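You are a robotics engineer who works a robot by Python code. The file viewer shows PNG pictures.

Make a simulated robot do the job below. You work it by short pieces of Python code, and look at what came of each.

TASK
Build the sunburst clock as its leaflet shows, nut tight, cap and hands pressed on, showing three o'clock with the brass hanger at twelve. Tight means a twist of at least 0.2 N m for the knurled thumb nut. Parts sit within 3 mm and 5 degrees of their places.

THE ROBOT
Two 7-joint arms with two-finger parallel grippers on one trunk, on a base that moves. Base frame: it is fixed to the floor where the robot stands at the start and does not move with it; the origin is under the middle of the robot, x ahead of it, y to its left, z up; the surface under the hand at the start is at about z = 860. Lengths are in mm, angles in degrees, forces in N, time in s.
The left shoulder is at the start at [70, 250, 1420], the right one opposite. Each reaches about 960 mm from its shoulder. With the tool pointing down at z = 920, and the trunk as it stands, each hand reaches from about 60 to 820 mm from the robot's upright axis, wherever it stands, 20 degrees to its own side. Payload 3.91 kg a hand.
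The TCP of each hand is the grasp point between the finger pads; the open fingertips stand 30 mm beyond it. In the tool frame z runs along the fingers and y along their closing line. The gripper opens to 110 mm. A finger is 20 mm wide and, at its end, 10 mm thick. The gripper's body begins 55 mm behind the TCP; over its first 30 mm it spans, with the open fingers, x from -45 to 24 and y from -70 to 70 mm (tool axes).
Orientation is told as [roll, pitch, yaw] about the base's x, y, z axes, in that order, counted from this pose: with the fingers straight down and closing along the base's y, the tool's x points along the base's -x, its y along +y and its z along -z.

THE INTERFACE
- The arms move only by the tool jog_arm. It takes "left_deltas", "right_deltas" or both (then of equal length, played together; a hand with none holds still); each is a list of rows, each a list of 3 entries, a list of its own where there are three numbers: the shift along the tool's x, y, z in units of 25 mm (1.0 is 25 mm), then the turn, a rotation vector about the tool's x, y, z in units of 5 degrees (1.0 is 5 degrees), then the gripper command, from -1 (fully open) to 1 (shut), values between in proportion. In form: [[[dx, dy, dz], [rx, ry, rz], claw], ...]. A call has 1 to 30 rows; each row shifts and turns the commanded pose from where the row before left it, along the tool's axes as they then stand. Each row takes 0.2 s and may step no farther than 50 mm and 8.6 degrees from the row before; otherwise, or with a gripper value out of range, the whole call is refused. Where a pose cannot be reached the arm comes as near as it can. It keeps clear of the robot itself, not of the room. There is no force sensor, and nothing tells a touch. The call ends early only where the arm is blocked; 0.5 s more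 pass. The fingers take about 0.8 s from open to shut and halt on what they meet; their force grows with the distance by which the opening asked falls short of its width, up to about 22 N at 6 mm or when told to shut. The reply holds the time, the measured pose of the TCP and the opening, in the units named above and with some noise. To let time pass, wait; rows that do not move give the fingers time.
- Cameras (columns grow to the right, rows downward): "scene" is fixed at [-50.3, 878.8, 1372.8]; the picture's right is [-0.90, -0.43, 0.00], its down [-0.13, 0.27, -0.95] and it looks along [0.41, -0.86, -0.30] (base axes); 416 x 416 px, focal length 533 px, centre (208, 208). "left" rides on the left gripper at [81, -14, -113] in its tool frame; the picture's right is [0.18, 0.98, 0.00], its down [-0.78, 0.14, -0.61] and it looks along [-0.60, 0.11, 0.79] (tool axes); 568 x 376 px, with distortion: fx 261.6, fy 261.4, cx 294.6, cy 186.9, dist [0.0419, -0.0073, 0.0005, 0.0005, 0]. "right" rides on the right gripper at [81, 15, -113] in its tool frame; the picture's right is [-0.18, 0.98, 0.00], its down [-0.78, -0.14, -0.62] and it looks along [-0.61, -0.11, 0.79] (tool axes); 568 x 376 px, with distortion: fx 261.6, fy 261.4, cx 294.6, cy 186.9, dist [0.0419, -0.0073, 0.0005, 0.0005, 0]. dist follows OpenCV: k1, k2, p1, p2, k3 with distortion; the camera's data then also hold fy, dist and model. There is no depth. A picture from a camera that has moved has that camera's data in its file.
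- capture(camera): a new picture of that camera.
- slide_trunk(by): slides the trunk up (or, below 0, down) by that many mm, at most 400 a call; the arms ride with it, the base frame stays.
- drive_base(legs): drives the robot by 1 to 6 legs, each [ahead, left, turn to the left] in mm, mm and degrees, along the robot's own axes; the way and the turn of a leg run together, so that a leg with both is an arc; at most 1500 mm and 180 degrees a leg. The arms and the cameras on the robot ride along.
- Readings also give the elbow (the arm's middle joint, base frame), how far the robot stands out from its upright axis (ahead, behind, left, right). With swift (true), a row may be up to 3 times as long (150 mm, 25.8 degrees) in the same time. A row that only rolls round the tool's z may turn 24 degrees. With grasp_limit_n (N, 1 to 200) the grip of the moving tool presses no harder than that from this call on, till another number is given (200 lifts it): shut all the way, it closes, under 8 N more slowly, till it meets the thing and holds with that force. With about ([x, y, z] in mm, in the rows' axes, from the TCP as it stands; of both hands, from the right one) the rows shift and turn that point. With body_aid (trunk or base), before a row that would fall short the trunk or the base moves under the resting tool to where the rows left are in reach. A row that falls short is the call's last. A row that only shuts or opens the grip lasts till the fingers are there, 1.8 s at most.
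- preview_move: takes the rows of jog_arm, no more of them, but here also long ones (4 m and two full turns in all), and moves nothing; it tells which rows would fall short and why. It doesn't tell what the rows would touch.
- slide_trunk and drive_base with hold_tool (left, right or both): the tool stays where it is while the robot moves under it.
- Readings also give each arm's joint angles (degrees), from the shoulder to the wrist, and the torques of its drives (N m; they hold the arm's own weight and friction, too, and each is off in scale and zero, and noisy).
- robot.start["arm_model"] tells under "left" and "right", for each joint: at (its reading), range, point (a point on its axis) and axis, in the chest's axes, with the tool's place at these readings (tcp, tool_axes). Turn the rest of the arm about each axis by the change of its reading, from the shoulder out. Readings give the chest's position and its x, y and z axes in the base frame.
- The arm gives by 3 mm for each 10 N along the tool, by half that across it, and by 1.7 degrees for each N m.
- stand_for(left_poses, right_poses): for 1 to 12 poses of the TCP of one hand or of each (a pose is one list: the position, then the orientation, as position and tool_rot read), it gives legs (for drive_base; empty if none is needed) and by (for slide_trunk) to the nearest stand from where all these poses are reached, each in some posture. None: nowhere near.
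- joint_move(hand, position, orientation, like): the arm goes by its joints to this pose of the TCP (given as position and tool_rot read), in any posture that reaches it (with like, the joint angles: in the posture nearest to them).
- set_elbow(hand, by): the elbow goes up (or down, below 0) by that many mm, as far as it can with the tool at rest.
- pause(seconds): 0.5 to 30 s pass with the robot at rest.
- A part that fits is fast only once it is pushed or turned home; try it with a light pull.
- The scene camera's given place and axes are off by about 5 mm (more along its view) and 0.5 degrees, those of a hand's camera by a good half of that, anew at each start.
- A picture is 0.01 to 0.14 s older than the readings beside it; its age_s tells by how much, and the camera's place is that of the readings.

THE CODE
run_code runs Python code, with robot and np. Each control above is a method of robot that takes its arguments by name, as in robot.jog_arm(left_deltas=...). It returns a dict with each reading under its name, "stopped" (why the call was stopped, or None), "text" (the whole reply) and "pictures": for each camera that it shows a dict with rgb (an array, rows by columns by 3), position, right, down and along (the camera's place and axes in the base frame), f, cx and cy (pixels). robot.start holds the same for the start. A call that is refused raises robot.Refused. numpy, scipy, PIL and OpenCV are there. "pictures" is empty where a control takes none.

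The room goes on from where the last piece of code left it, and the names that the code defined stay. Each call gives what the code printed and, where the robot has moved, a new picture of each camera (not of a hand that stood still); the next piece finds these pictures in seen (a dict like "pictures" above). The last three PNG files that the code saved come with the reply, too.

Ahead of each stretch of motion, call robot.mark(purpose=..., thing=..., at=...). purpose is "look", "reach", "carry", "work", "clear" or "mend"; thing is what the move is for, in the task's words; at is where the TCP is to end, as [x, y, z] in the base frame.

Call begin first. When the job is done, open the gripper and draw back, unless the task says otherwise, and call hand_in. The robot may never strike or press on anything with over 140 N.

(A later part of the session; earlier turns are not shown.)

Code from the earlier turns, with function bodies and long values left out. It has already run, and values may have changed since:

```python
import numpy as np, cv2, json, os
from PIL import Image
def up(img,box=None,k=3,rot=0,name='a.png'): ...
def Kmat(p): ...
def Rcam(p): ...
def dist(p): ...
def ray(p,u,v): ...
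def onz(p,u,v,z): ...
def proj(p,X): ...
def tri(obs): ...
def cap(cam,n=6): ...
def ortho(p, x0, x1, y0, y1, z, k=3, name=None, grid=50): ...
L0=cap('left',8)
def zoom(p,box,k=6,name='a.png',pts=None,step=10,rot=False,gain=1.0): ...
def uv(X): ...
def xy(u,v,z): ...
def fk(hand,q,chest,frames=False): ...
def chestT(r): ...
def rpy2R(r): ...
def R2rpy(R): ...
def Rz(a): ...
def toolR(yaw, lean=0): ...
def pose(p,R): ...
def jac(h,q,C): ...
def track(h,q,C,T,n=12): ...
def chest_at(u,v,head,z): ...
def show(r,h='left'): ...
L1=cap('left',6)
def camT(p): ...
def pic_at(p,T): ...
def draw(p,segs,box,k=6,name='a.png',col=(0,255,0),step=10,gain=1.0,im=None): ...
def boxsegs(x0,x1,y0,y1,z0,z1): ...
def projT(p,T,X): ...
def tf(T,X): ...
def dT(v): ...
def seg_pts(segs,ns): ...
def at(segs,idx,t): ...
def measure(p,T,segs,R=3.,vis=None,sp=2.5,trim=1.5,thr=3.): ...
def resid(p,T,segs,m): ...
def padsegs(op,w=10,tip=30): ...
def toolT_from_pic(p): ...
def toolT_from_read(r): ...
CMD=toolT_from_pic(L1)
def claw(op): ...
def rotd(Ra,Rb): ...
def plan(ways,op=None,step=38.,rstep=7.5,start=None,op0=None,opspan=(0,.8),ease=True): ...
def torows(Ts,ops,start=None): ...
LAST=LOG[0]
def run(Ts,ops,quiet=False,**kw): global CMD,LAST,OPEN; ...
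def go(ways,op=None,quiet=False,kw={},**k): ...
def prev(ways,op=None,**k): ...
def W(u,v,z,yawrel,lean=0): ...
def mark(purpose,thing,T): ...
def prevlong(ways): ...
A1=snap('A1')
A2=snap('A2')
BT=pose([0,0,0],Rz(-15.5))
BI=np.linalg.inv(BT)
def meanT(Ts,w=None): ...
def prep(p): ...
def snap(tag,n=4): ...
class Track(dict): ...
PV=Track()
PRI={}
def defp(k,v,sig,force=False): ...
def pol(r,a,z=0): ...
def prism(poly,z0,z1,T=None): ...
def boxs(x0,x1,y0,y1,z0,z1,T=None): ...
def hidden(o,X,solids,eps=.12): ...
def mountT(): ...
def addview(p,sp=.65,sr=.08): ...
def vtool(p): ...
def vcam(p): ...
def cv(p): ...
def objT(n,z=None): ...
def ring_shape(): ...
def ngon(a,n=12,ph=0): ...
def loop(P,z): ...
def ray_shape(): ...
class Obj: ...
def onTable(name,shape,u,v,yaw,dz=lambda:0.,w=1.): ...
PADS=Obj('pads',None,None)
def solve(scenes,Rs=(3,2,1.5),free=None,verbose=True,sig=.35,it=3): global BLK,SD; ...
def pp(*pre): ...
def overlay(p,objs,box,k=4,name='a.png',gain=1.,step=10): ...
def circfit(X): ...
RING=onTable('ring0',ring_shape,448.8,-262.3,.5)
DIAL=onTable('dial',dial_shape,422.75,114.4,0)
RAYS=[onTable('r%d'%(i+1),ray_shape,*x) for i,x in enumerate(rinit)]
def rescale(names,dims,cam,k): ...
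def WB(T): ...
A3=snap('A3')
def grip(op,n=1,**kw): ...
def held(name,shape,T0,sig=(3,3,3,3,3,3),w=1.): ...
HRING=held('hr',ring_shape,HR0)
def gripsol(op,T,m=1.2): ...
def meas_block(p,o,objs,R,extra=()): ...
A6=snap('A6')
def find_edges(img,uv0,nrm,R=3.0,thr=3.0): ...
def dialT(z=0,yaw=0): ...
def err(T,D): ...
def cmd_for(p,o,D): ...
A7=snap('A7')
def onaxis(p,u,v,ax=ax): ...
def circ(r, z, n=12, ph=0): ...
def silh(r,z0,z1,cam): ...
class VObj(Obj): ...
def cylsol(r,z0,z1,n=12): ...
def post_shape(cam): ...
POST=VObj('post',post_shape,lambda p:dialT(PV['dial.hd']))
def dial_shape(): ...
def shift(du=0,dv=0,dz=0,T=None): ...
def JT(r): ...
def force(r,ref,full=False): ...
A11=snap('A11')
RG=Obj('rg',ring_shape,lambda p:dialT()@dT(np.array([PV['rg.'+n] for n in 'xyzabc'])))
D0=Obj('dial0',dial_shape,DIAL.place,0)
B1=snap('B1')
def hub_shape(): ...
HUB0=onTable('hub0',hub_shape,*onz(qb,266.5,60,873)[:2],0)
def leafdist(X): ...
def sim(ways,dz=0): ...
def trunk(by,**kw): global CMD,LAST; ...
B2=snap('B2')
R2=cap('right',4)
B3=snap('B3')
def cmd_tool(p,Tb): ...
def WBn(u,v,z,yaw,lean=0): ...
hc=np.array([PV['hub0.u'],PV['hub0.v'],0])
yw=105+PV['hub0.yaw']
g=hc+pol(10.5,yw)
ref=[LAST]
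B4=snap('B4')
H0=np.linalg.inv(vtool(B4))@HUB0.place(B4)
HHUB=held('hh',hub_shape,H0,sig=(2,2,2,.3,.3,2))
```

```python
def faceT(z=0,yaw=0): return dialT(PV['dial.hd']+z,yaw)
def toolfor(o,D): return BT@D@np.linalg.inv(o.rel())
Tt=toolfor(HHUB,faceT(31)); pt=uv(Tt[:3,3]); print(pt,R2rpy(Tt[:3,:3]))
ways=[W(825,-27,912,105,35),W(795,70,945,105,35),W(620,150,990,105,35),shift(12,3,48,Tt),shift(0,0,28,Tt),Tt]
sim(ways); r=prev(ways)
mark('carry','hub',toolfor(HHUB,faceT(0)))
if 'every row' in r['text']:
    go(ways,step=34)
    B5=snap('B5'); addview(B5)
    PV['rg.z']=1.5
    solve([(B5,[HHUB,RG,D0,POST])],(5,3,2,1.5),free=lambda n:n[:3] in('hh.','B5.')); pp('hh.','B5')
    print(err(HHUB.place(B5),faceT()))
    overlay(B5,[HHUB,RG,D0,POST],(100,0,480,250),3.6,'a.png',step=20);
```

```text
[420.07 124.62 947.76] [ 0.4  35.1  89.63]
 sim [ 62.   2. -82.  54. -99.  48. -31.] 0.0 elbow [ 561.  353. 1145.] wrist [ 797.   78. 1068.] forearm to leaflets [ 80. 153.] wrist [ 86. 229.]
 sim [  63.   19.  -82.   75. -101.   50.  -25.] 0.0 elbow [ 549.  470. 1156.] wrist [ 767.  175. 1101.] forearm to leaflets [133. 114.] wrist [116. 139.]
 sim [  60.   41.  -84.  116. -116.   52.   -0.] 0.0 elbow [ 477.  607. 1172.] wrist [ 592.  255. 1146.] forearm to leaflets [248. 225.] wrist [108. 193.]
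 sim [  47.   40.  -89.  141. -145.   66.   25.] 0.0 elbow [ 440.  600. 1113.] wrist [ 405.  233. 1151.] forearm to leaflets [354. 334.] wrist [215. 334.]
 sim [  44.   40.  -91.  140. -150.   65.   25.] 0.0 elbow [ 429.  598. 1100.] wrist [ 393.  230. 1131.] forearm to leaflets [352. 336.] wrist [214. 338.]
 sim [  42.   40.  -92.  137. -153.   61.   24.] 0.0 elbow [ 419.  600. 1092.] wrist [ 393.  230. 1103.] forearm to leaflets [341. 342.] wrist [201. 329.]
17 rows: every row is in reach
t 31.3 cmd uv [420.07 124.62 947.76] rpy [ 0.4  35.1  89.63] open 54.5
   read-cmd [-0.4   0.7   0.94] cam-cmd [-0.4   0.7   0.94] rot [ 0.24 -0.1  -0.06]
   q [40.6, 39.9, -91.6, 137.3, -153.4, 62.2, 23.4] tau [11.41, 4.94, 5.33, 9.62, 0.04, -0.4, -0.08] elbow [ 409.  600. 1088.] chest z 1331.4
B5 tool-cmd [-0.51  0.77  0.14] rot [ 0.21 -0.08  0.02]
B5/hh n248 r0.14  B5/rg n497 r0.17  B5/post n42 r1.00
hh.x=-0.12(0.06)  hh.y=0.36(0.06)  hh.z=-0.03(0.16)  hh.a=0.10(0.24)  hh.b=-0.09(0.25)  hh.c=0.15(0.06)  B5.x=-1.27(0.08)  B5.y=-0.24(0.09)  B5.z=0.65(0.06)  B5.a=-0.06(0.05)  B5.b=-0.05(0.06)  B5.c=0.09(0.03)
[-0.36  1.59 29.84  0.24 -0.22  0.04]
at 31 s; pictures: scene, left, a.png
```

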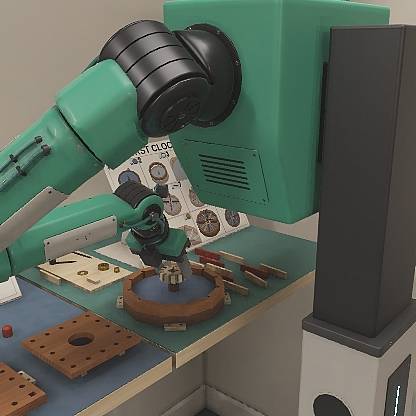

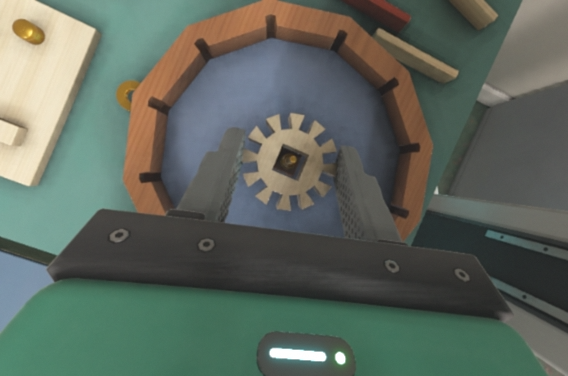

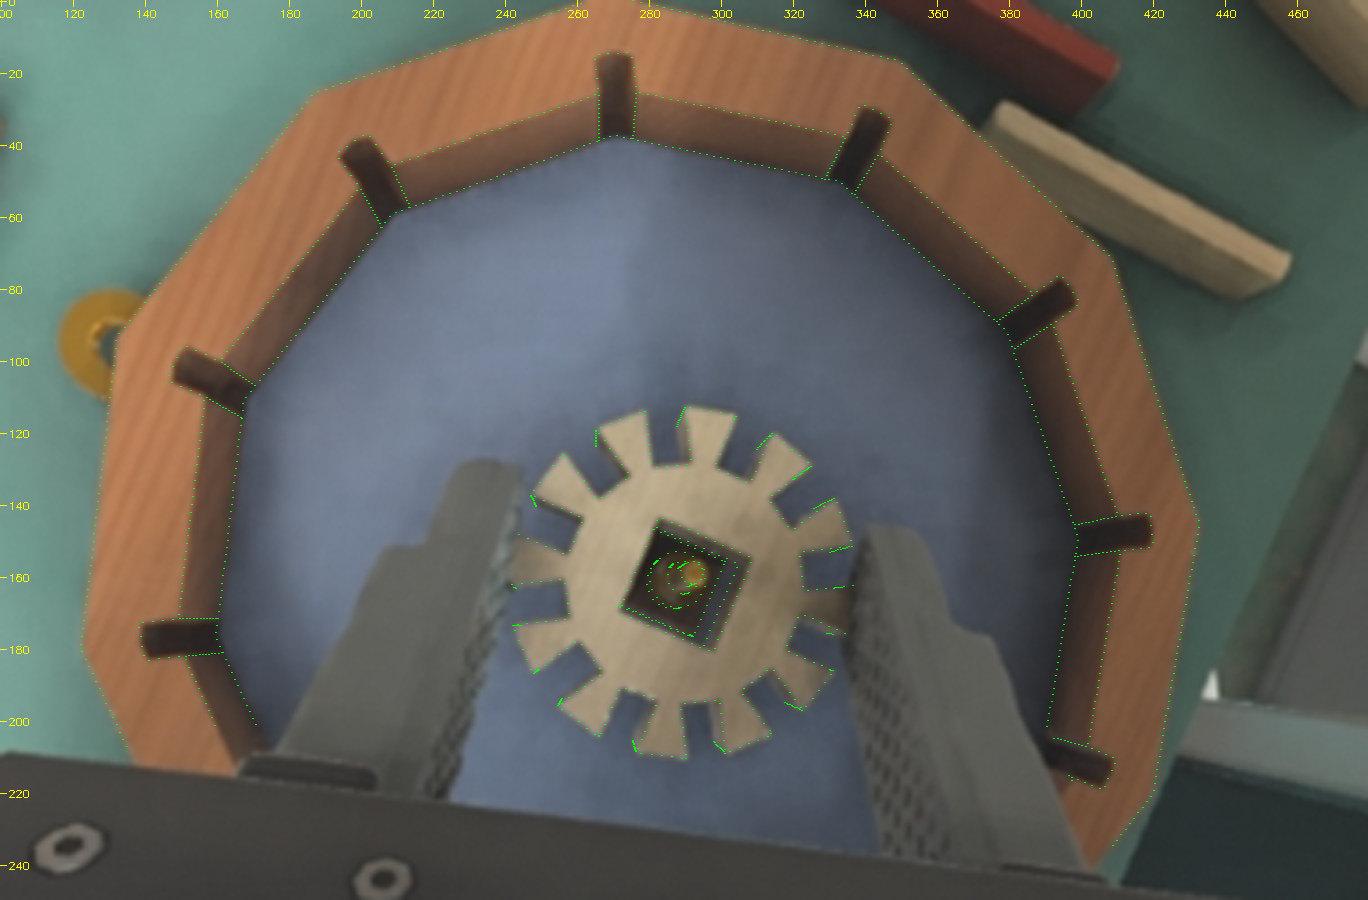

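```python
def tip_shape(cam): return np.array(circ(PV['post.r3'],PV['post.h3']-.3,6)),[]
def face_shape():
    ad,hb,hd=[PV['dial.'+k] for k in('ad','hb','hd')]
    return np.array(loop(ngon(ad),hb+hd)),[(ngon(ad),hb,hb+hd),(ngon(PV['dial.ab']),0,hb)]
FACE=Obj('face',face_shape,DIAL.place)
P0=VObj('post0',post_shape,POST.place,0)
SC=[(L0,[DIAL,PADS]),(L1,[PADS]),(A1,[DIAL,RING,PADS]+RAYS),(A2,[RING,PADS]+RAYS),(A3,[RING,PADS,RAYS[10]]),(A6,[HRING,DIAL,POST]),(A7,[HRING,DIAL,POST]),(A11,[RG,FACE,POST]),(B1,[HUB0,RG,FACE,PADS]),(B2,[HUB0]),(B3,[HUB0,PADS]),(B5,[HHUB,RG,FACE,P0,RAYS[7],RAYS[6]])]
solve(SC,(2,1.5)); pp('m','zt','ring.','dial','post','rg.','hh.','hub.','B5','ray.')
print(err(HHUB.place(B5),faceT()))
print('tip pred',proj(cv(B5),faceT(PV['post.h3'])[:3,3]))
overlay(B5,[HHUB,POST],(265,135,315,185),20,'a.png',gain=2); zoom(B5,(265,135,315,185),20,'b.png',gain=2.5);
```

```text
L0/dial n47 r0.28  L0/pads n120 r0.29  L1/pads n120 r0.27  A1/dial n261 r0.14  A1/ring0 n63 r0.61  A1/pads n119 r0.49  A1/r1 n74 r0.23  A1/r2 n75 r0.29  A1/r3 n83 r0.22  A1/r4 n65 r0.21  A1/r5 n83 r0.07  A1/r6 n81 r0.59  A1/r7 n81 r0.19  A1/r8 n85 r0.31  A1/r9 n39 r0.23  A1/r10 n73 r0.12  A2/ring0 n630 r0.20  A2/pads n104 r0.70  A2/r5 n2 r0.11  A2/r9 n5 r0.57  A2/r10 n42 r0.10  A2/r11 n44 r0.15  A3/ring0 n330 r0.32  A3/pads n103 r0.72  A3/r11 n84 r0.13  A6/hr n247 r0.28  A6/dial n242 r0.14  A6/post n70 r0.45  A7/hr n230 r0.28  A7/dial n88 r0.28  A7/post n106 r0.39  A11/rg n281 r0.36  A11/face n84 r0.32  A11/post n121 r0.34  B1/hub0 n103 r0.10  B1/rg n170 r0.18  B1/face n14 r0.57  B1/pads n107 r0.87  B2/hub0 n142 r0.11  B3/hub0 n207 r0.08  B3/pads n82 r0.61  B5/hh n249 r0.12  B5/rg n498 r0.15  B5/face n162 r0.25  B5/r8 n102 r0.24  B5/r7 n40 r0.27
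mx=0.19(0.12)  my=0.24(0.13)  mz=0.14(0.11)  ma=0.12(0.04)  mb=-0.08(0.04)  mc=0.00(0.04)  zt=856.82(0.37)  ring.ao=102.33(0.11)  ring.ai=87.14(0.10)  ring.h=20.47(0.08)  ring.sw=6.78(0.03)  ring.rs=95.93(0.11)  ray.L=74.96(0.15)  ray.t=5.62(0.07)  ray.h=15.26(0.18)  dial.ab=102.16(0.16)  dial.ad=86.34(0.11)  dial.hb=21.14(0.33)  dial.hd=5.21(0.18)  dial.u=422.54(0.25)  dial.v=114.29(0.25)  dial.yaw=0.06(0.11)  post.s=15.87(0.08)  post.h=14.26(0.21)  post.r1=5.00(0.03)  post.h1=27.30(0.22)  post.r2=2.62(0.04)  post.h2=38.18(0.22)  post.r3=1.73(0.03)  post.h3=53.82(0.19)  rg.x=0.28(0.08)  rg.y=-0.01(0.07)  rg.c=-0.09(0.11)  rg.z=0.80(0.29)  rg.a=0.01(0.08)  rg.b=0.01(0.07)  hub.a=27.78(0.07)  hub.h=15.67(0.27)  hub.sw=6.45(0.04)  hub.rs=18.95(0.05)  hub.q=16.57(0.08)  hh.x=-0.12(0.08)  hh.y=0.30(0.09)  hh.z=-0.58(0.42)  hh.a=0.12(0.24)  hh.b=-0.08(0.25)  hh.c=0.15(0.07)  B5.x=-0.61(0.27)  B5.y=-0.61(0.25)  B5.z=0.33(0.26)  B5.a=0.02(0.06)  B5.b=-0.02(0.06)  B5.c=0.03(0.05)
[ 0.17  1.34 29.48  0.24 -0.25  0.17]
tip pred [[292.72 159.37]]
at 31 s; pictures: a.png, b.png
```

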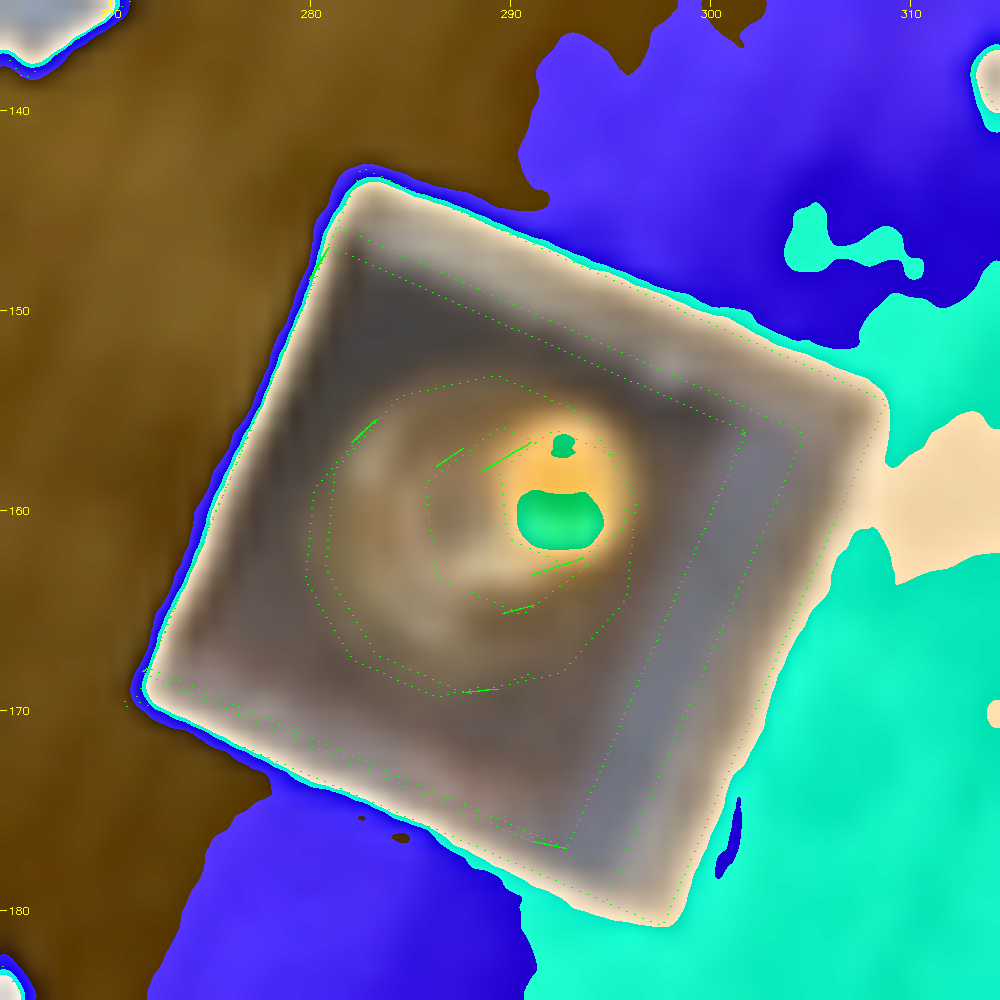

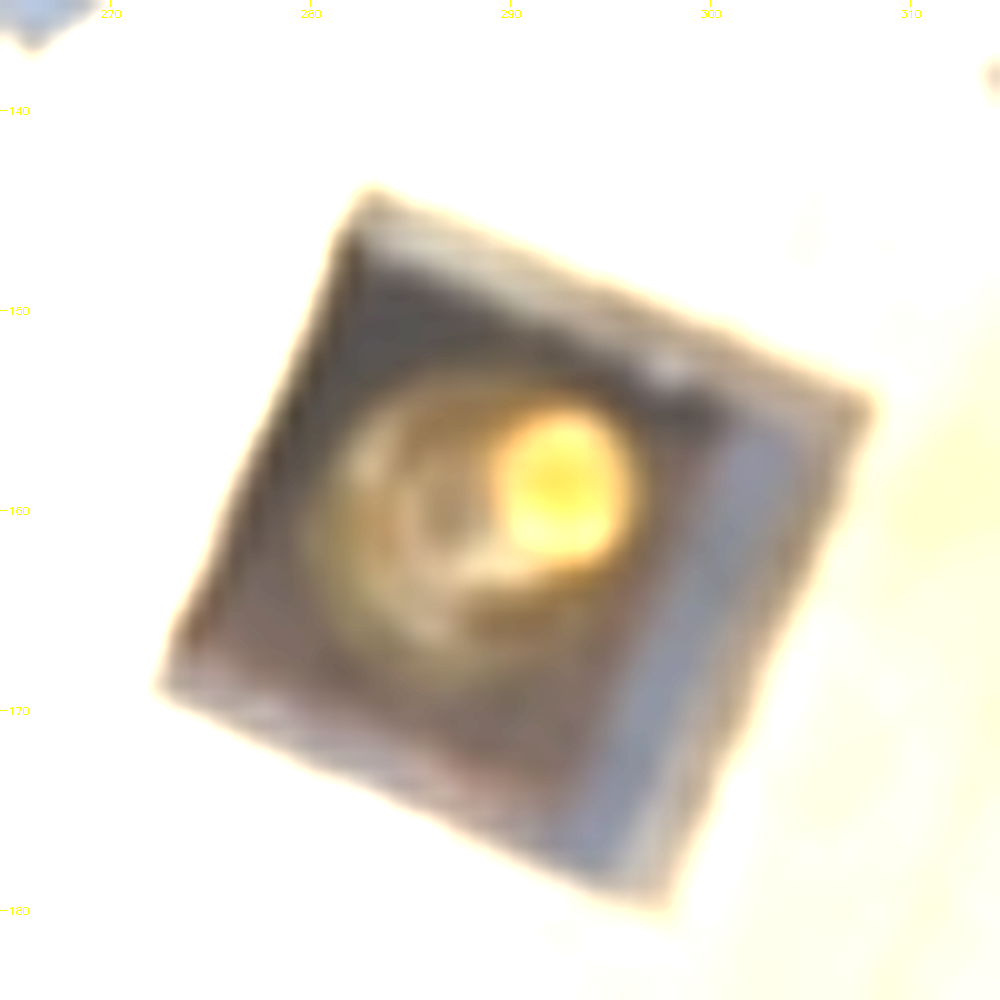

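```python
_zoom=zoom
def zoom(p,box,k=6,name='a.png',pts=None,step=10,rot=False,gain=1.0): return _zoom(p,box,k,name,pts,step,rot,float(gain))
def tcentre(p,guess,rad=6,thr=.5):
    # centre of the bright brass tip
    im=p['rgb'].astype(float); y=im[...,0]-im[...,2]; u0,v0=guess
    vv,uu=np.mgrid[0:376,0:568]; m=np.hypot(uu-u0,vv-v0)<rad; w=np.clip(y-thr*y[m].max(),0,.15*y[m].max())*m
    return np.array([(w*uu).sum(),(w*vv).sum()])/w.sum()
print(tcentre(B5,(292.7,159.4),5))
D=faceT(16.3); D[1,3]-=.15
T=cmd_for(B5,HHUB,D); T1=T.copy(); T1[2,3]+=7
go([T1,T],step=7)
B6=snap('B6'); addview(B6)
solve([(B6,[HHUB,RG,FACE,P0])],(3,2,1.5),free=lambda n:n[:3] in('B6.',)); pp('B6')
print(err(HHUB.place(B6),faceT()))
tp=proj(cv(B6),faceT(PV['post.h3'])[:3,3])[0]; print('tip pred',tp,tcentre(B6,tp,5))
overlay(B6,[HHUB,POST],(265,135,315,185),18,'a.png',gain=1.5);
```

```text
[292.5  159.05]
t 32.3 cmd uv [420.04 123.24 934.55] rpy [ 0.77 35.27 89.67] open 54.5
   read-cmd [0.58 0.89 0.15] cam-cmd [0.58 0.89 0.15] rot [ 0.   -0.07 -0.18]
   q [39.7, 39.9, -91.8, 135.6, -153.8, 60.4, 22.8] tau [11.79, 5.0, 5.16, 9.53, 0.13, -0.64, -0.17] elbow [ 410.  603. 1087.] chest z 1331.4
B6 tool-cmd [0.96 0.71 0.26] rot [ 0.1  -0.08 -0.2 ]
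B6/hh n249 r0.12  B6/rg n504 r0.15  B6/face n169 r0.26
B6.x=-0.06(0.07)  B6.y=0.07(0.08)  B6.z=-0.65(0.05)  B6.a=0.04(0.05)  B6.b=-0.03(0.05)  B6.c=-0.02(0.03)
[ 0.64 -0.34 17.54 -0.05  0.23  0.16]
tip pred [295.34 161.68] [294.34 161.54]
at 32 s; pictures: scene, left, a.png
```

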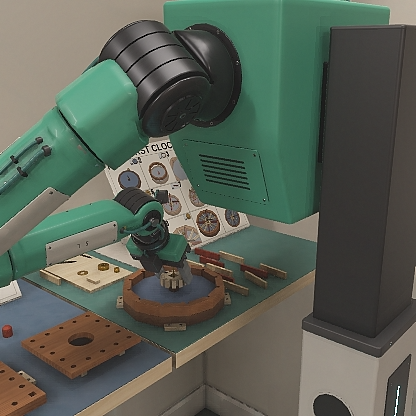

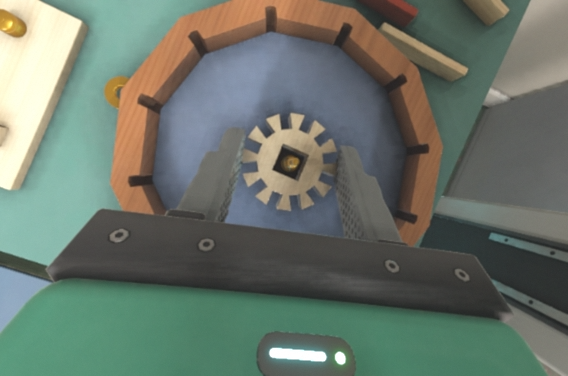

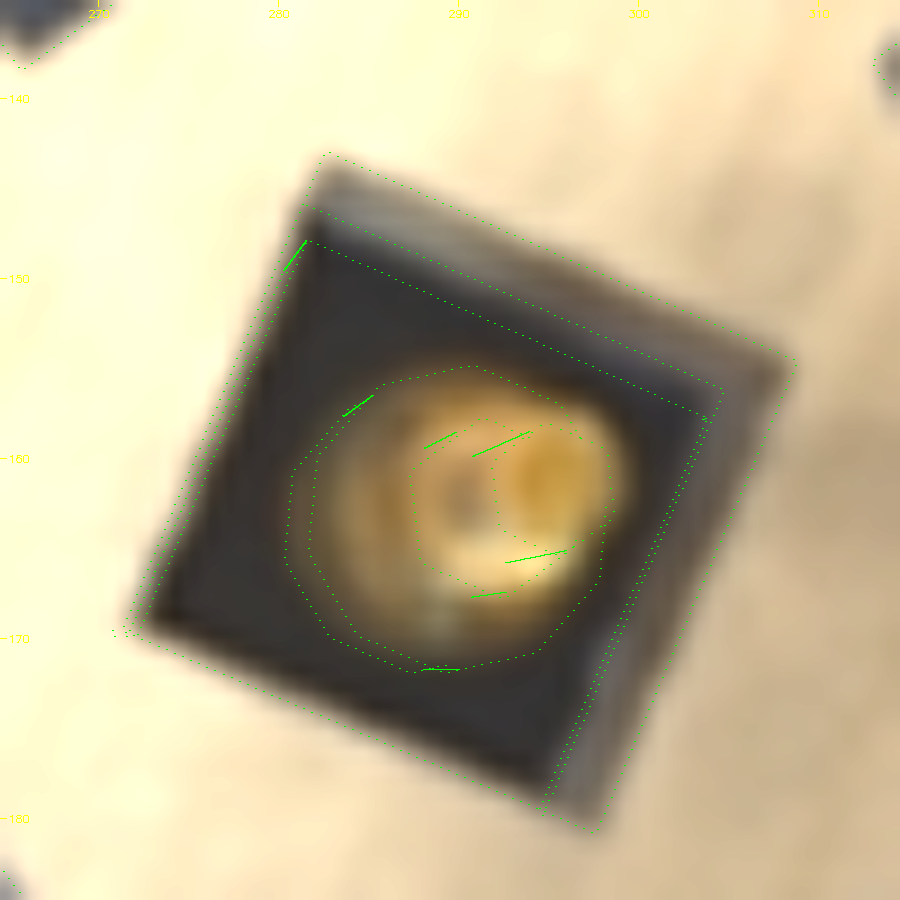

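```python
ref=[LAST]
run([shift(-.55,.15,-1.5),shift(-.55,.15,-3.5),shift(-.55,.15,-6)],[0]*3); print(force(LAST,ref)[0])
B7=snap('B7'); addview(B7)
solve([(B7,[HHUB,RG,FACE,P0])],(3,2,1.5),free=lambda n:n[:3] in('B7.','hh.')); pp('B7','hh.')
print(err(HHUB.place(B7),faceT()))
```

```text
t 33.2 cmd uv [419.49 123.39 928.55] rpy [ 0.77 35.27 89.67] open 54.5
   read-cmd [-0.22  0.36  1.35] cam-cmd [-0.22  0.36  1.35] rot [ 0.4  -0.07 -0.18]
   q [39.1, 39.9, -92.1, 135.0, -154.6, 59.8, 22.6] tau [10.39, 3.54, 4.45, 9.86, 0.35, -0.77, -0.16] elbow [ 408.  603. 1084.] chest z 1331.4
[1.43 1.91 1.31]
B7 tool-cmd [0.51 0.63 1.16] rot [ 0.29 -0.05 -0.16]
B7/hh n249 r0.11  B7/rg n515 r0.16  B7/face n177 r0.23
hh.x=-0.08(0.06)  hh.y=0.29(0.06)  hh.z=-0.55(0.16)  hh.a=0.10(0.24)  hh.b=-0.17(0.24)  hh.c=0.12(0.06)  B7.x=-0.22(0.06)  B7.y=-0.09(0.08)  B7.z=-0.00(0.05)  B7.a=-0.06(0.05)  B7.b=-0.03(0.05)  B7.c=-0.01(0.03)
[-0.05 -0.46 11.84 -0.07  0.02  0.14]
at 33 s; pictures: scene, left
```

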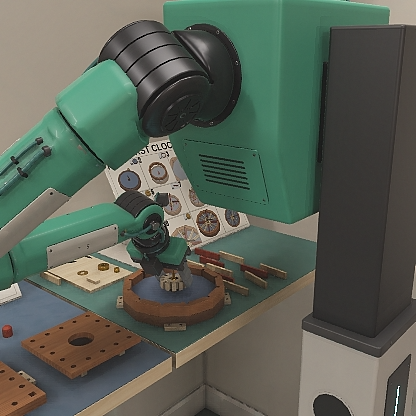

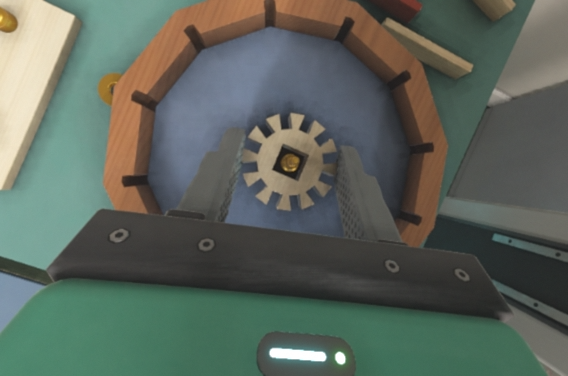

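```python
ref=[LAST,ref[0]]
run([shift(0,.2,-3),shift(0,.3,-7),shift(0,.3,-10.5),shift(0,.3,-12.6)],[0]*4); print(force(LAST,ref)[0])
B8=snap('B8'); addview(B8)
solve([(B8,[HHUB,RG,FACE,P0])],(3,2,1.5),free=lambda n:n[:3] in('B8.','hh.')); pp('B8','hh.')
print(err(HHUB.place(B8),faceT()))
overlay(B8,[HHUB,POST],(220,90,360,230),8,'a.png',gain=1.2);
```

```text
t 34.1 cmd uv [419.49 123.69 915.95] rpy [ 0.77 35.27 89.67] open 54.5
   read-cmd [ 0.54 -0.04  3.25] cam-cmd [ 0.54 -0.04  3.25] rot [ 0.15  0.03 -0.1 ]
   q [39.0, 40.0, -93.2, 133.7, -155.7, 58.2, 22.7] tau [9.68, 6.04, 3.29, 6.45, 0.37, 0.19, -0.06] elbow [ 408.  599. 1083.] chest z 1330.9
[-0.94 -0.55  7.62]
B8 tool-cmd [0.48 0.21 2.53] rot [ 0.24  0.04 -0.1 ]
B8/hh n232 r0.12  B8/rg n529 r0.20  B8/face n201 r0.23
hh.x=-0.13(0.07)  hh.y=0.26(0.07)  hh.z=-0.58(0.16)  hh.a=-0.02(0.26)  hh.b=0.02(0.26)  hh.c=0.11(0.06)  B8.x=-0.26(0.05)  B8.y=-0.30(0.07)  B8.z=-0.71(0.04)  B8.a=-0.02(0.05)  B8.b=-0.00(0.05)  B8.c=-0.00(0.02)
[-0.   -0.2   1.17 -0.29  0.16  0.07]
at 34 s; pictures: scene, left, a.png
```

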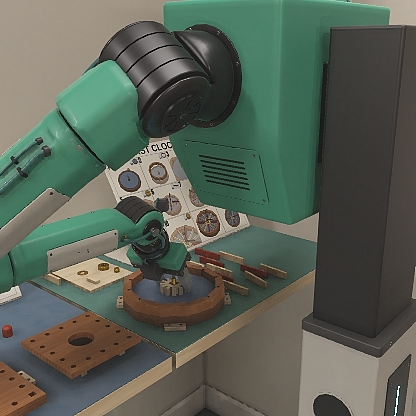

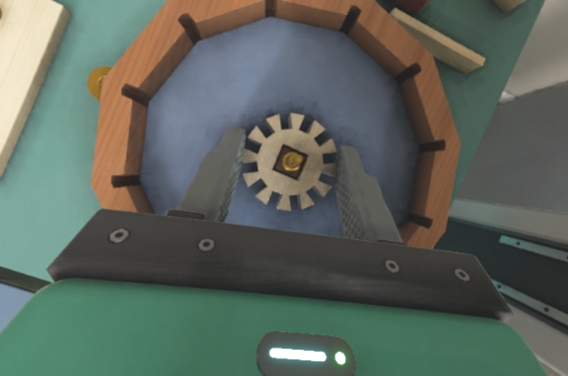

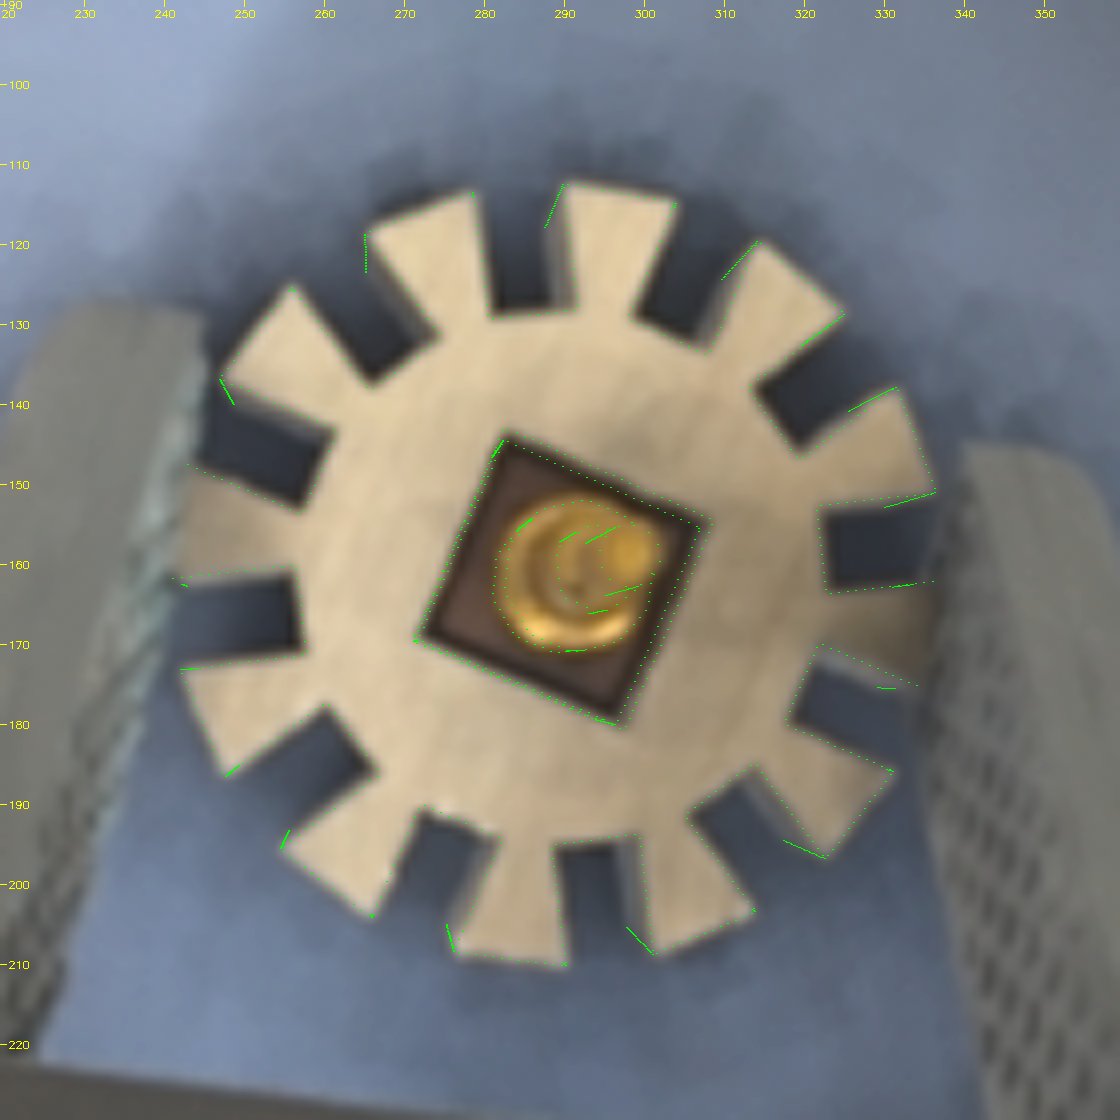

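```python
print('washer',tri([(cv(L0),247.9,122.6),(cv(L1),314.2,23.1)])[0],'nut',onz(cv(L0),220.7,102.6,871),onz(cv(B2),423.5,237,871),'cap',tri([(cv(L0),222.5,76),(cv(B2),461,237),(cv(B1),409.5,219)]),'block',onz(cv(L0),268,96,870))
mark('clear','hub',shift(0,0,58))
run([shift(0,0,1.8),shift(0,0,1.8)],[0,66],quiet=True)
B9=snap('B9',3); addview(B9)
for n in ('x','y'): defp('hb.'+n,0,.4)
defp('hb.z',0,1.5);defp('hb.a',0,.2);defp('hb.b',0,.2);defp('hb.c',0,2)
HB=Obj('hb',hub_shape,lambda p:faceT()@dT(np.array([PV['hb.'+n] for n in 'xyzabc'])))
solve([(B9,[HB,RG,FACE,P0])],(3,2,1.5),free=lambda n:n[:3] in('B9.','hb.')); pp('B9','hb.')
ways=[shift(0,0,30),W(425,125,978,108,30),W(560,150,975,140,12),W(672,159,935,165,0)]
sim(ways); r=prev(ways)
mark('reach','washer',W(672,159,893,165))
if 'every row' in r['text']:
    Ts,ops=plan(ways,38,opspan=(.45,.9)); run(Ts,ops)
    C1=snap('C1'); addview(C1); zoom(C1,(100,0,480,250),3.6,'a.png',step=20)
```

```text
washer [671.57 158.65 864.77] nut [655.92 109.87 871.  ] [653.44 109.3  871.  ] cap (array([617.45, 102.06, 870.38]), [array([0.35, 0.14]), array([ 0.92, -0.19]), array([-0.5 , -0.22])]) block [615.32 170.92 870.  ]
B9 tool-cmd [0.54 0.88 0.24] rot [ 0.21 -0.02 -0.1 ]
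B9/hb n241 r0.11  B9/rg n507 r0.19  B9/face n191 r0.21
B9.x=-0.24(0.05)  B9.y=-0.32(0.07)  B9.z=-0.01(0.04)  B9.a=0.00(0.05)  B9.b=-0.04(0.05)  B9.c=0.00(0.02)  hb.x=-0.04(0.07)  hb.y=-0.15(0.06)  hb.z=0.99(0.16)  hb.a=-0.01(0.19)  hb.b=0.01(0.18)  hb.c=0.03(0.06)
 sim [  42.   40.  -92.  136. -152.   61.   23.] 0.0 elbow [ 416.  600. 1091.] wrist [ 393.  230. 1103.] forearm to leaflets [340. 344.] wrist [202. 330.]
 sim [  45.   36.  -90.  139. -148.   73.   28.] 0.0 elbow [ 441.  580. 1095.] wrist [ 396.  215. 1143.] forearm to leaflets [348. 324.] wrist [212. 334.]
 sim [  52.   29.  -79.  121. -131.   91.   45.] 0.0 elbow [ 487.  540. 1113.] wrist [ 530.  175. 1161.] forearm to leaflets [235. 285.] wrist [129. 225.]
 sim [  54.   22.  -73.   95. -123.   94.   52.] 0.0 elbow [ 510.  492. 1111.] wrist [ 672.  159. 1125.] forearm to leaflets [125. 184.] wrist [111. 154.]
12 rows: every row is in reach
t 37.7 cmd uv [672. 159. 935.] rpy [  0.    0.  149.5] open 37.8
   read-cmd [-1.59 -0.06  1.7 ] cam-cmd [-1.59 -0.06  1.7 ] rot [ 0.1 -0.  -0. ]
   q [53.2, 22.6, -72.7, 96.7, -123.4, 94.7, 52.4] tau [22.56, 0.31, 8.77, 6.56, 0.2, 0.11, -0.16] elbow [ 509.  495. 1108.] chest z 1329.7
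C1 tool-cmd [-1.27  0.04  1.03] rot [ 0.09 -0.03  0.04]
at 38 s; pictures: scene, left, a.png
```

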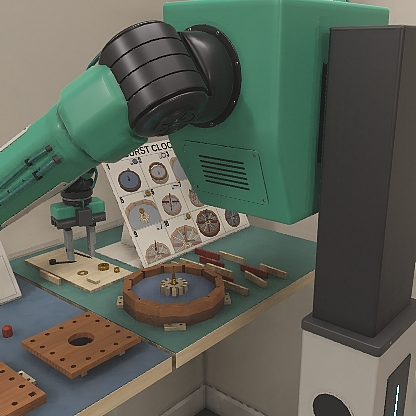

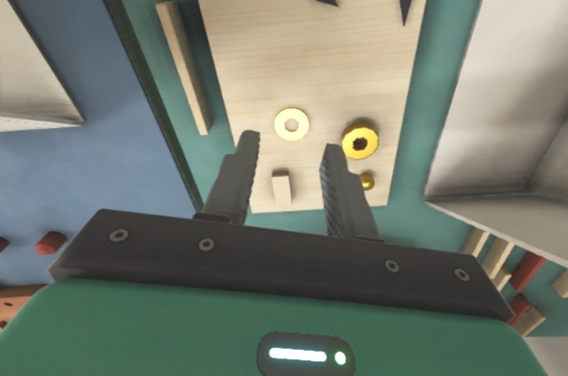

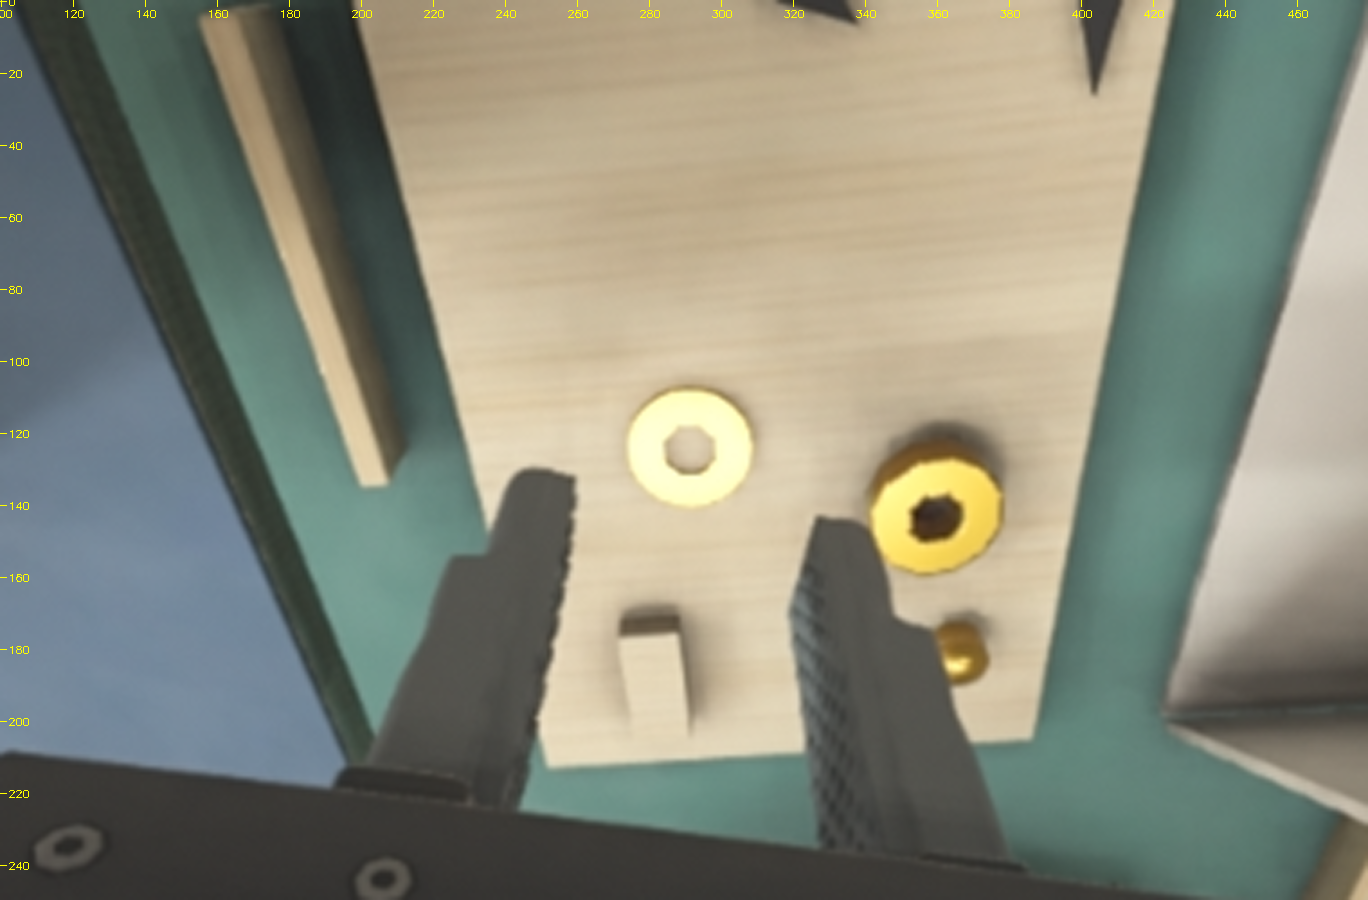

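```python
for k,v,sg in [('tray.L',243,10),('tray.W',125,10),('tray.h',6,3),('wa.R',12.5,2),('wa.r',5.6,1),('wa.h',2,.8),('nut.R',14,2),('nut.r',5.5,1),('nut.h',9,3),('cap.R',6.5,2),('cap.h',9,3)]: defp(k,v,sg)
def tray_shape():
    L,w,h=PV['tray.L']/2,PV['tray.W']/2,PV['tray.h']; P=[np.array(x,float) for x in[(L,w,0),(-L,w,0),(-L,-w,0),(L,-w,0)]]
    return np.array(loop(P,h)),[(P,0,h)]
def tube_sol(R,r,z0,z1,n=8):
    return [([pol(r,360*k/n),pol(r,360*(k+1)/n),pol(R,360*(k+1)/n),pol(R,360*(k+.5)/n),pol(R,360*k/n)],z0,z1) for k in range(n)]
def tube(R,r,h,cam,n=16,bottom=True,inner=True):
    S=circ(R,h,n)+(circ(R,0,n) if bottom else [])+(silh(R,0,h,cam) if h>4 else [])
    if inner and r>0: S+=circ(r,h,8)
    return np.array(S),(tube_sol(R*.995,r*1.1,0,h) if r>0 else [cylsol(R,0,h,16)])
wa_shape=lambda cam:tube(PV['wa.R'],PV['wa.r'],PV['wa.h'],cam)
nut_shape=lambda cam:tube(PV['nut.R'],PV['nut.r'],PV['nut.h'],cam)
cap_shape=lambda cam:tube(PV['cap.R'],0,PV['cap.h'],cam,10)
def onTray(name,shape,u,v,yaw=0,cls=VObj):
    defp(name+'.u',u,10);defp(name+'.v',v,10);defp(name+'.yaw',yaw,10 if yaw else .001)
    return cls(name,shape,lambda p:objT(name,PV['zt']+PV['tray.h']))
qc=cv(C1); print([onz(qc,*x,863)[:2] for x in [(251,213),(387,205)]],[onz(cv(L1),*x,863)[:2] for x in [(316.7,145.7),(244.5,134.5)]])
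print('stray',onz(qc,203.5,134.5,872),onz(qc,160,3,872), 'nut',onz(qc,359.5,142.5,872),'wa',onz(qc,291.2,124.3,865))
zoom(C1,(265,100,385,195),11,'b.png',gain=.9)
```

```text
[array([582.41, 205.15]), array([582.38,  79.28])] [array([846.31, 204.72]), array([847.4 ,  79.79])]
stray [669.55 221.8  872.  ] [744.99 221.57 872.  ] nut [654.16 110.81 872.  ] wa [669.2  159.36 865.  ]
at 38 s; pictures: b.png
```

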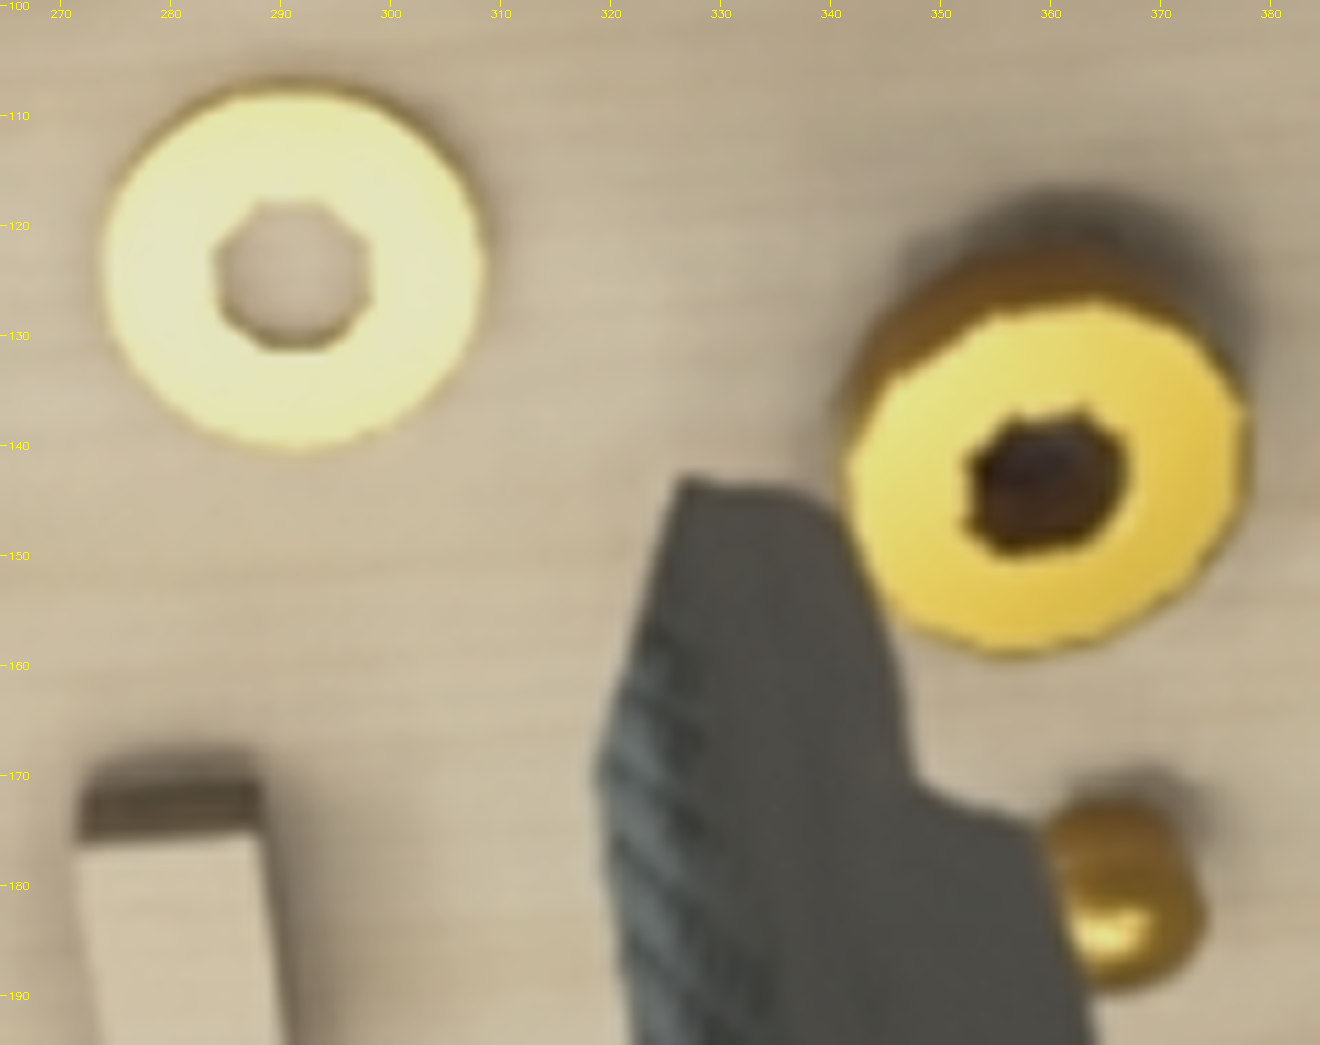

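```python
PV['tray.L']=265; PRI['tray.L']=(265,10); PV['wa.h']=1.6
TRAY=onTable('tray',tray_shape,714.6,142.2,0.)
WA0=onTray('wa0',wa_shape,670,159.2); NUT0=onTray('nut0',nut_shape,654.3,110.5); CAP0=onTray('cap0',cap_shape,617.5,102)
R12=onTable('r12',ray_shape,707.3,221.7,0); RAYS.append(R12)
def oct_(r,z,ph): return loop(ngon(r,8,ph),z)
defp('wa.ph',0,20)
def wa_shape(cam):
    R,r,h=PV['wa.R'],PV['wa.r'],PV['wa.h']; return np.array(circ(R,h,16)+oct_(r,h,PV['wa.ph']+22.5)),[]
WA0.shape=wa_shape
print(np.degrees(np.arctan2(*(onz(qc,288,117.7,865)-onz(qc,294,117.7,865))[1::-1])))
SC2=[(L0,[TRAY,WA0,NUT0,R12,DIAL,PADS]),(L1,[TRAY,WA0,R12,PADS]),(B1,[TRAY,HUB0,RG,FACE]),(B2,[TRAY,HUB0,NUT0]),(B5,[TRAY,HHUB,RG,FACE,P0,RAYS[7],RAYS[6]]),(C1,[TRAY,WA0,NUT0,R12,PADS])]
solve(SC2,(3,2),free=lambda n:n[:2] in('tr','wa','nu','C1') or n[:4]=='r12.',verbose=False)
SC=[(A1,[DIAL,RING,PADS]+RAYS[:11]),(A2,[RING,PADS]+RAYS[:11]),(A3,[RING,PADS,RAYS[10]]),(A6,[HRING,DIAL,POST]),(A7,[HRING,DIAL,POST]),(A11,[RG,FACE,POST]),(B3,[HUB0,PADS]),(B9,[HB,RG,FACE,P0])]+SC2
solve(SC,(2,1.5),verbose=False); pp('m','zt','tray','wa','nut','r12','C1','dial','ring.','rg.','hb.','hub.','ray.')
overlay(C1,[TRAY,WA0,NUT0,R12],(140,0,440,230),4.5,'a.png',gain=.9,step=20);
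```

```text
85.33614671743447
mx=0.15(0.11)  my=0.31(0.12)  mz=0.03(0.11)  ma=0.15(0.04)  mb=-0.06(0.04)  mc=0.01(0.03)  zt=856.95(0.35)  ring.ao=102.27(0.10)  ring.ai=87.12(0.09)  ring.h=20.49(0.08)  ring.sw=6.74(0.03)  ring.rs=95.89(0.10)  ray.L=74.90(0.14)  ray.t=5.60(0.06)  ray.h=15.29(0.17)  dial.ab=102.06(0.15)  dial.ad=86.31(0.11)  dial.hb=21.34(0.30)  dial.hd=5.16(0.18)  dial.u=422.48(0.22)  dial.v=114.21(0.22)  dial.yaw=0.09(0.10)  rg.x=0.27(0.06)  rg.y=0.04(0.06)  rg.c=-0.12(0.10)  rg.z=0.79(0.26)  rg.a=0.01(0.06)  rg.b=0.00(0.06)  hub.a=27.80(0.07)  hub.h=15.71(0.26)  hub.sw=6.45(0.03)  hub.rs=18.97(0.05)  hub.q=16.59(0.07)  hb.x=-0.06(0.10)  hb.y=-0.11(0.09)  hb.z=0.82(0.39)  hb.a=-0.01(0.19)  hb.b=0.01(0.19)  hb.c=-0.01(0.12)  C1.x=1.04(0.35)  C1.y=-0.25(0.28)  C1.z=0.39(0.33)  C1.a=0.04(0.08)  C1.b=-0.00(0.07)  C1.c=-0.06(0.07)  tray.L=262.59(0.37)  tray.W=124.93(0.21)  tray.h=4.90(0.35)  wa.R=12.36(0.07)  wa.r=5.20(0.09)  wa.h=3.52(0.49)  nut.R=12.52(0.08)  nut.r=5.76(0.10)  nut.h=10.52(0.32)  tray.u=714.18(0.28)  tray.v=142.15(0.25)  tray.yaw=-0.03(0.07)  wa0.u=670.35(0.32)  wa0.v=159.37(0.26)  wa0.yaw=0.00(0.00)  nut0.u=654.96(0.28)  nut0.v=110.94(0.25)  nut0.yaw=0.00(0.00)  r12.u=708.34(0.36)  r12.v=221.62(0.31)  r12.yaw=0.20(0.20)  wa.ph=0.04(20.00)
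at 38 s; pictures: a.png
```

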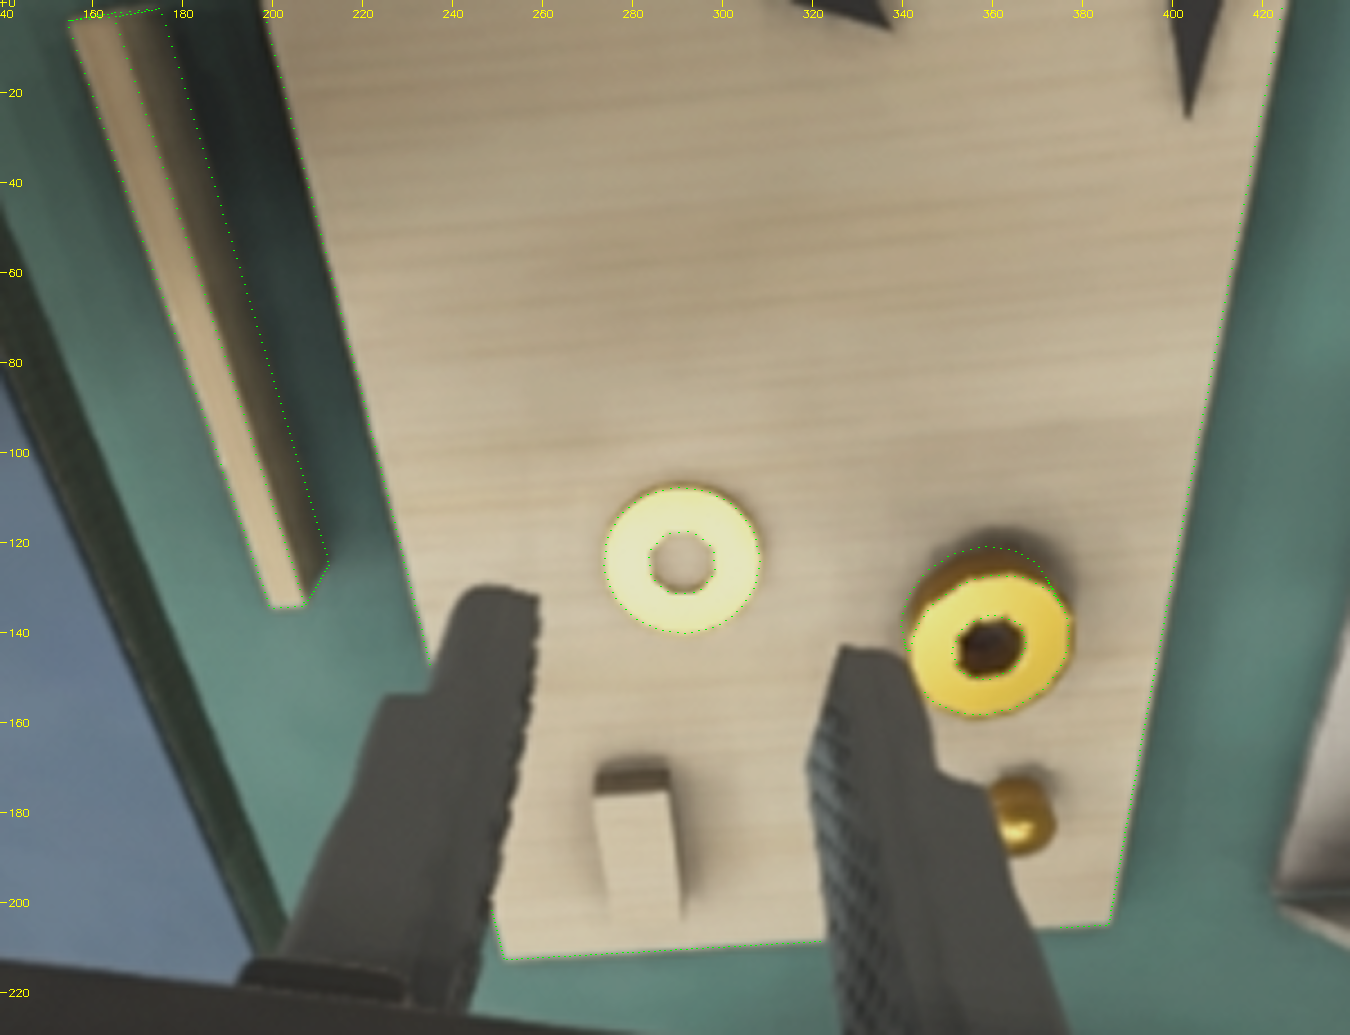

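```python
ref=[LAST]
T=cmd_tool(C1,WBn(PV['wa0.u'],PV['wa0.v'],892.6,165))
T1=T.copy(); T1[2,3]+=5; T2=T.copy(); T2[2,3]+=1.5
Ts,ops=plan([T1],step=18); run(Ts+[T2,T],ops+ops[-1:]*2); print(force(LAST,ref)[0])
C2=snap('C2'); addview(C2)
solve([(C2,[TRAY,WA0,NUT0,R12])],(4,3,2,1.5),free=lambda n:n[:3]=='C2.'); print(vtool(C2)[:3,3],tf(np.linalg.inv(vtool(C2)),WA0.place(C2)[:3,3]))
overlay(C2,[TRAY,WA0,NUT0,R12],(220,100,420,230),7,'a.png',gain=1,step=20);
```

```text
t 39.0 cmd uv [670.55 159.27 891.96] rpy [  0.13   0.03 149.48] open 37.7
   read-cmd [ 0.03 -0.59  6.24] cam-cmd [ 0.03 -0.59  6.24] rot [0.13 0.07 0.08]
   q [50.9, 22.0, -74.5, 93.3, -125.9, 90.7, 50.8] tau [17.56, -0.1, 5.33, 2.81, 0.09, -0.48, -0.16] elbow [ 501.  492. 1099.] chest z 1329.1
[-2.23  2.79 13.91]
C2 tool-cmd [-0.74 -0.58  5.78] rot [0.14 0.06 0.13]
C2/tray n137 r0.34  C2/wa0 n28 r0.40  C2/nut0 n32 r0.59  C2/r12 n214 r0.33
[670.63 159.17 896.5 ] [-0.38 -0.05 34.65]
at 39 s; pictures: scene, left, a.png
```

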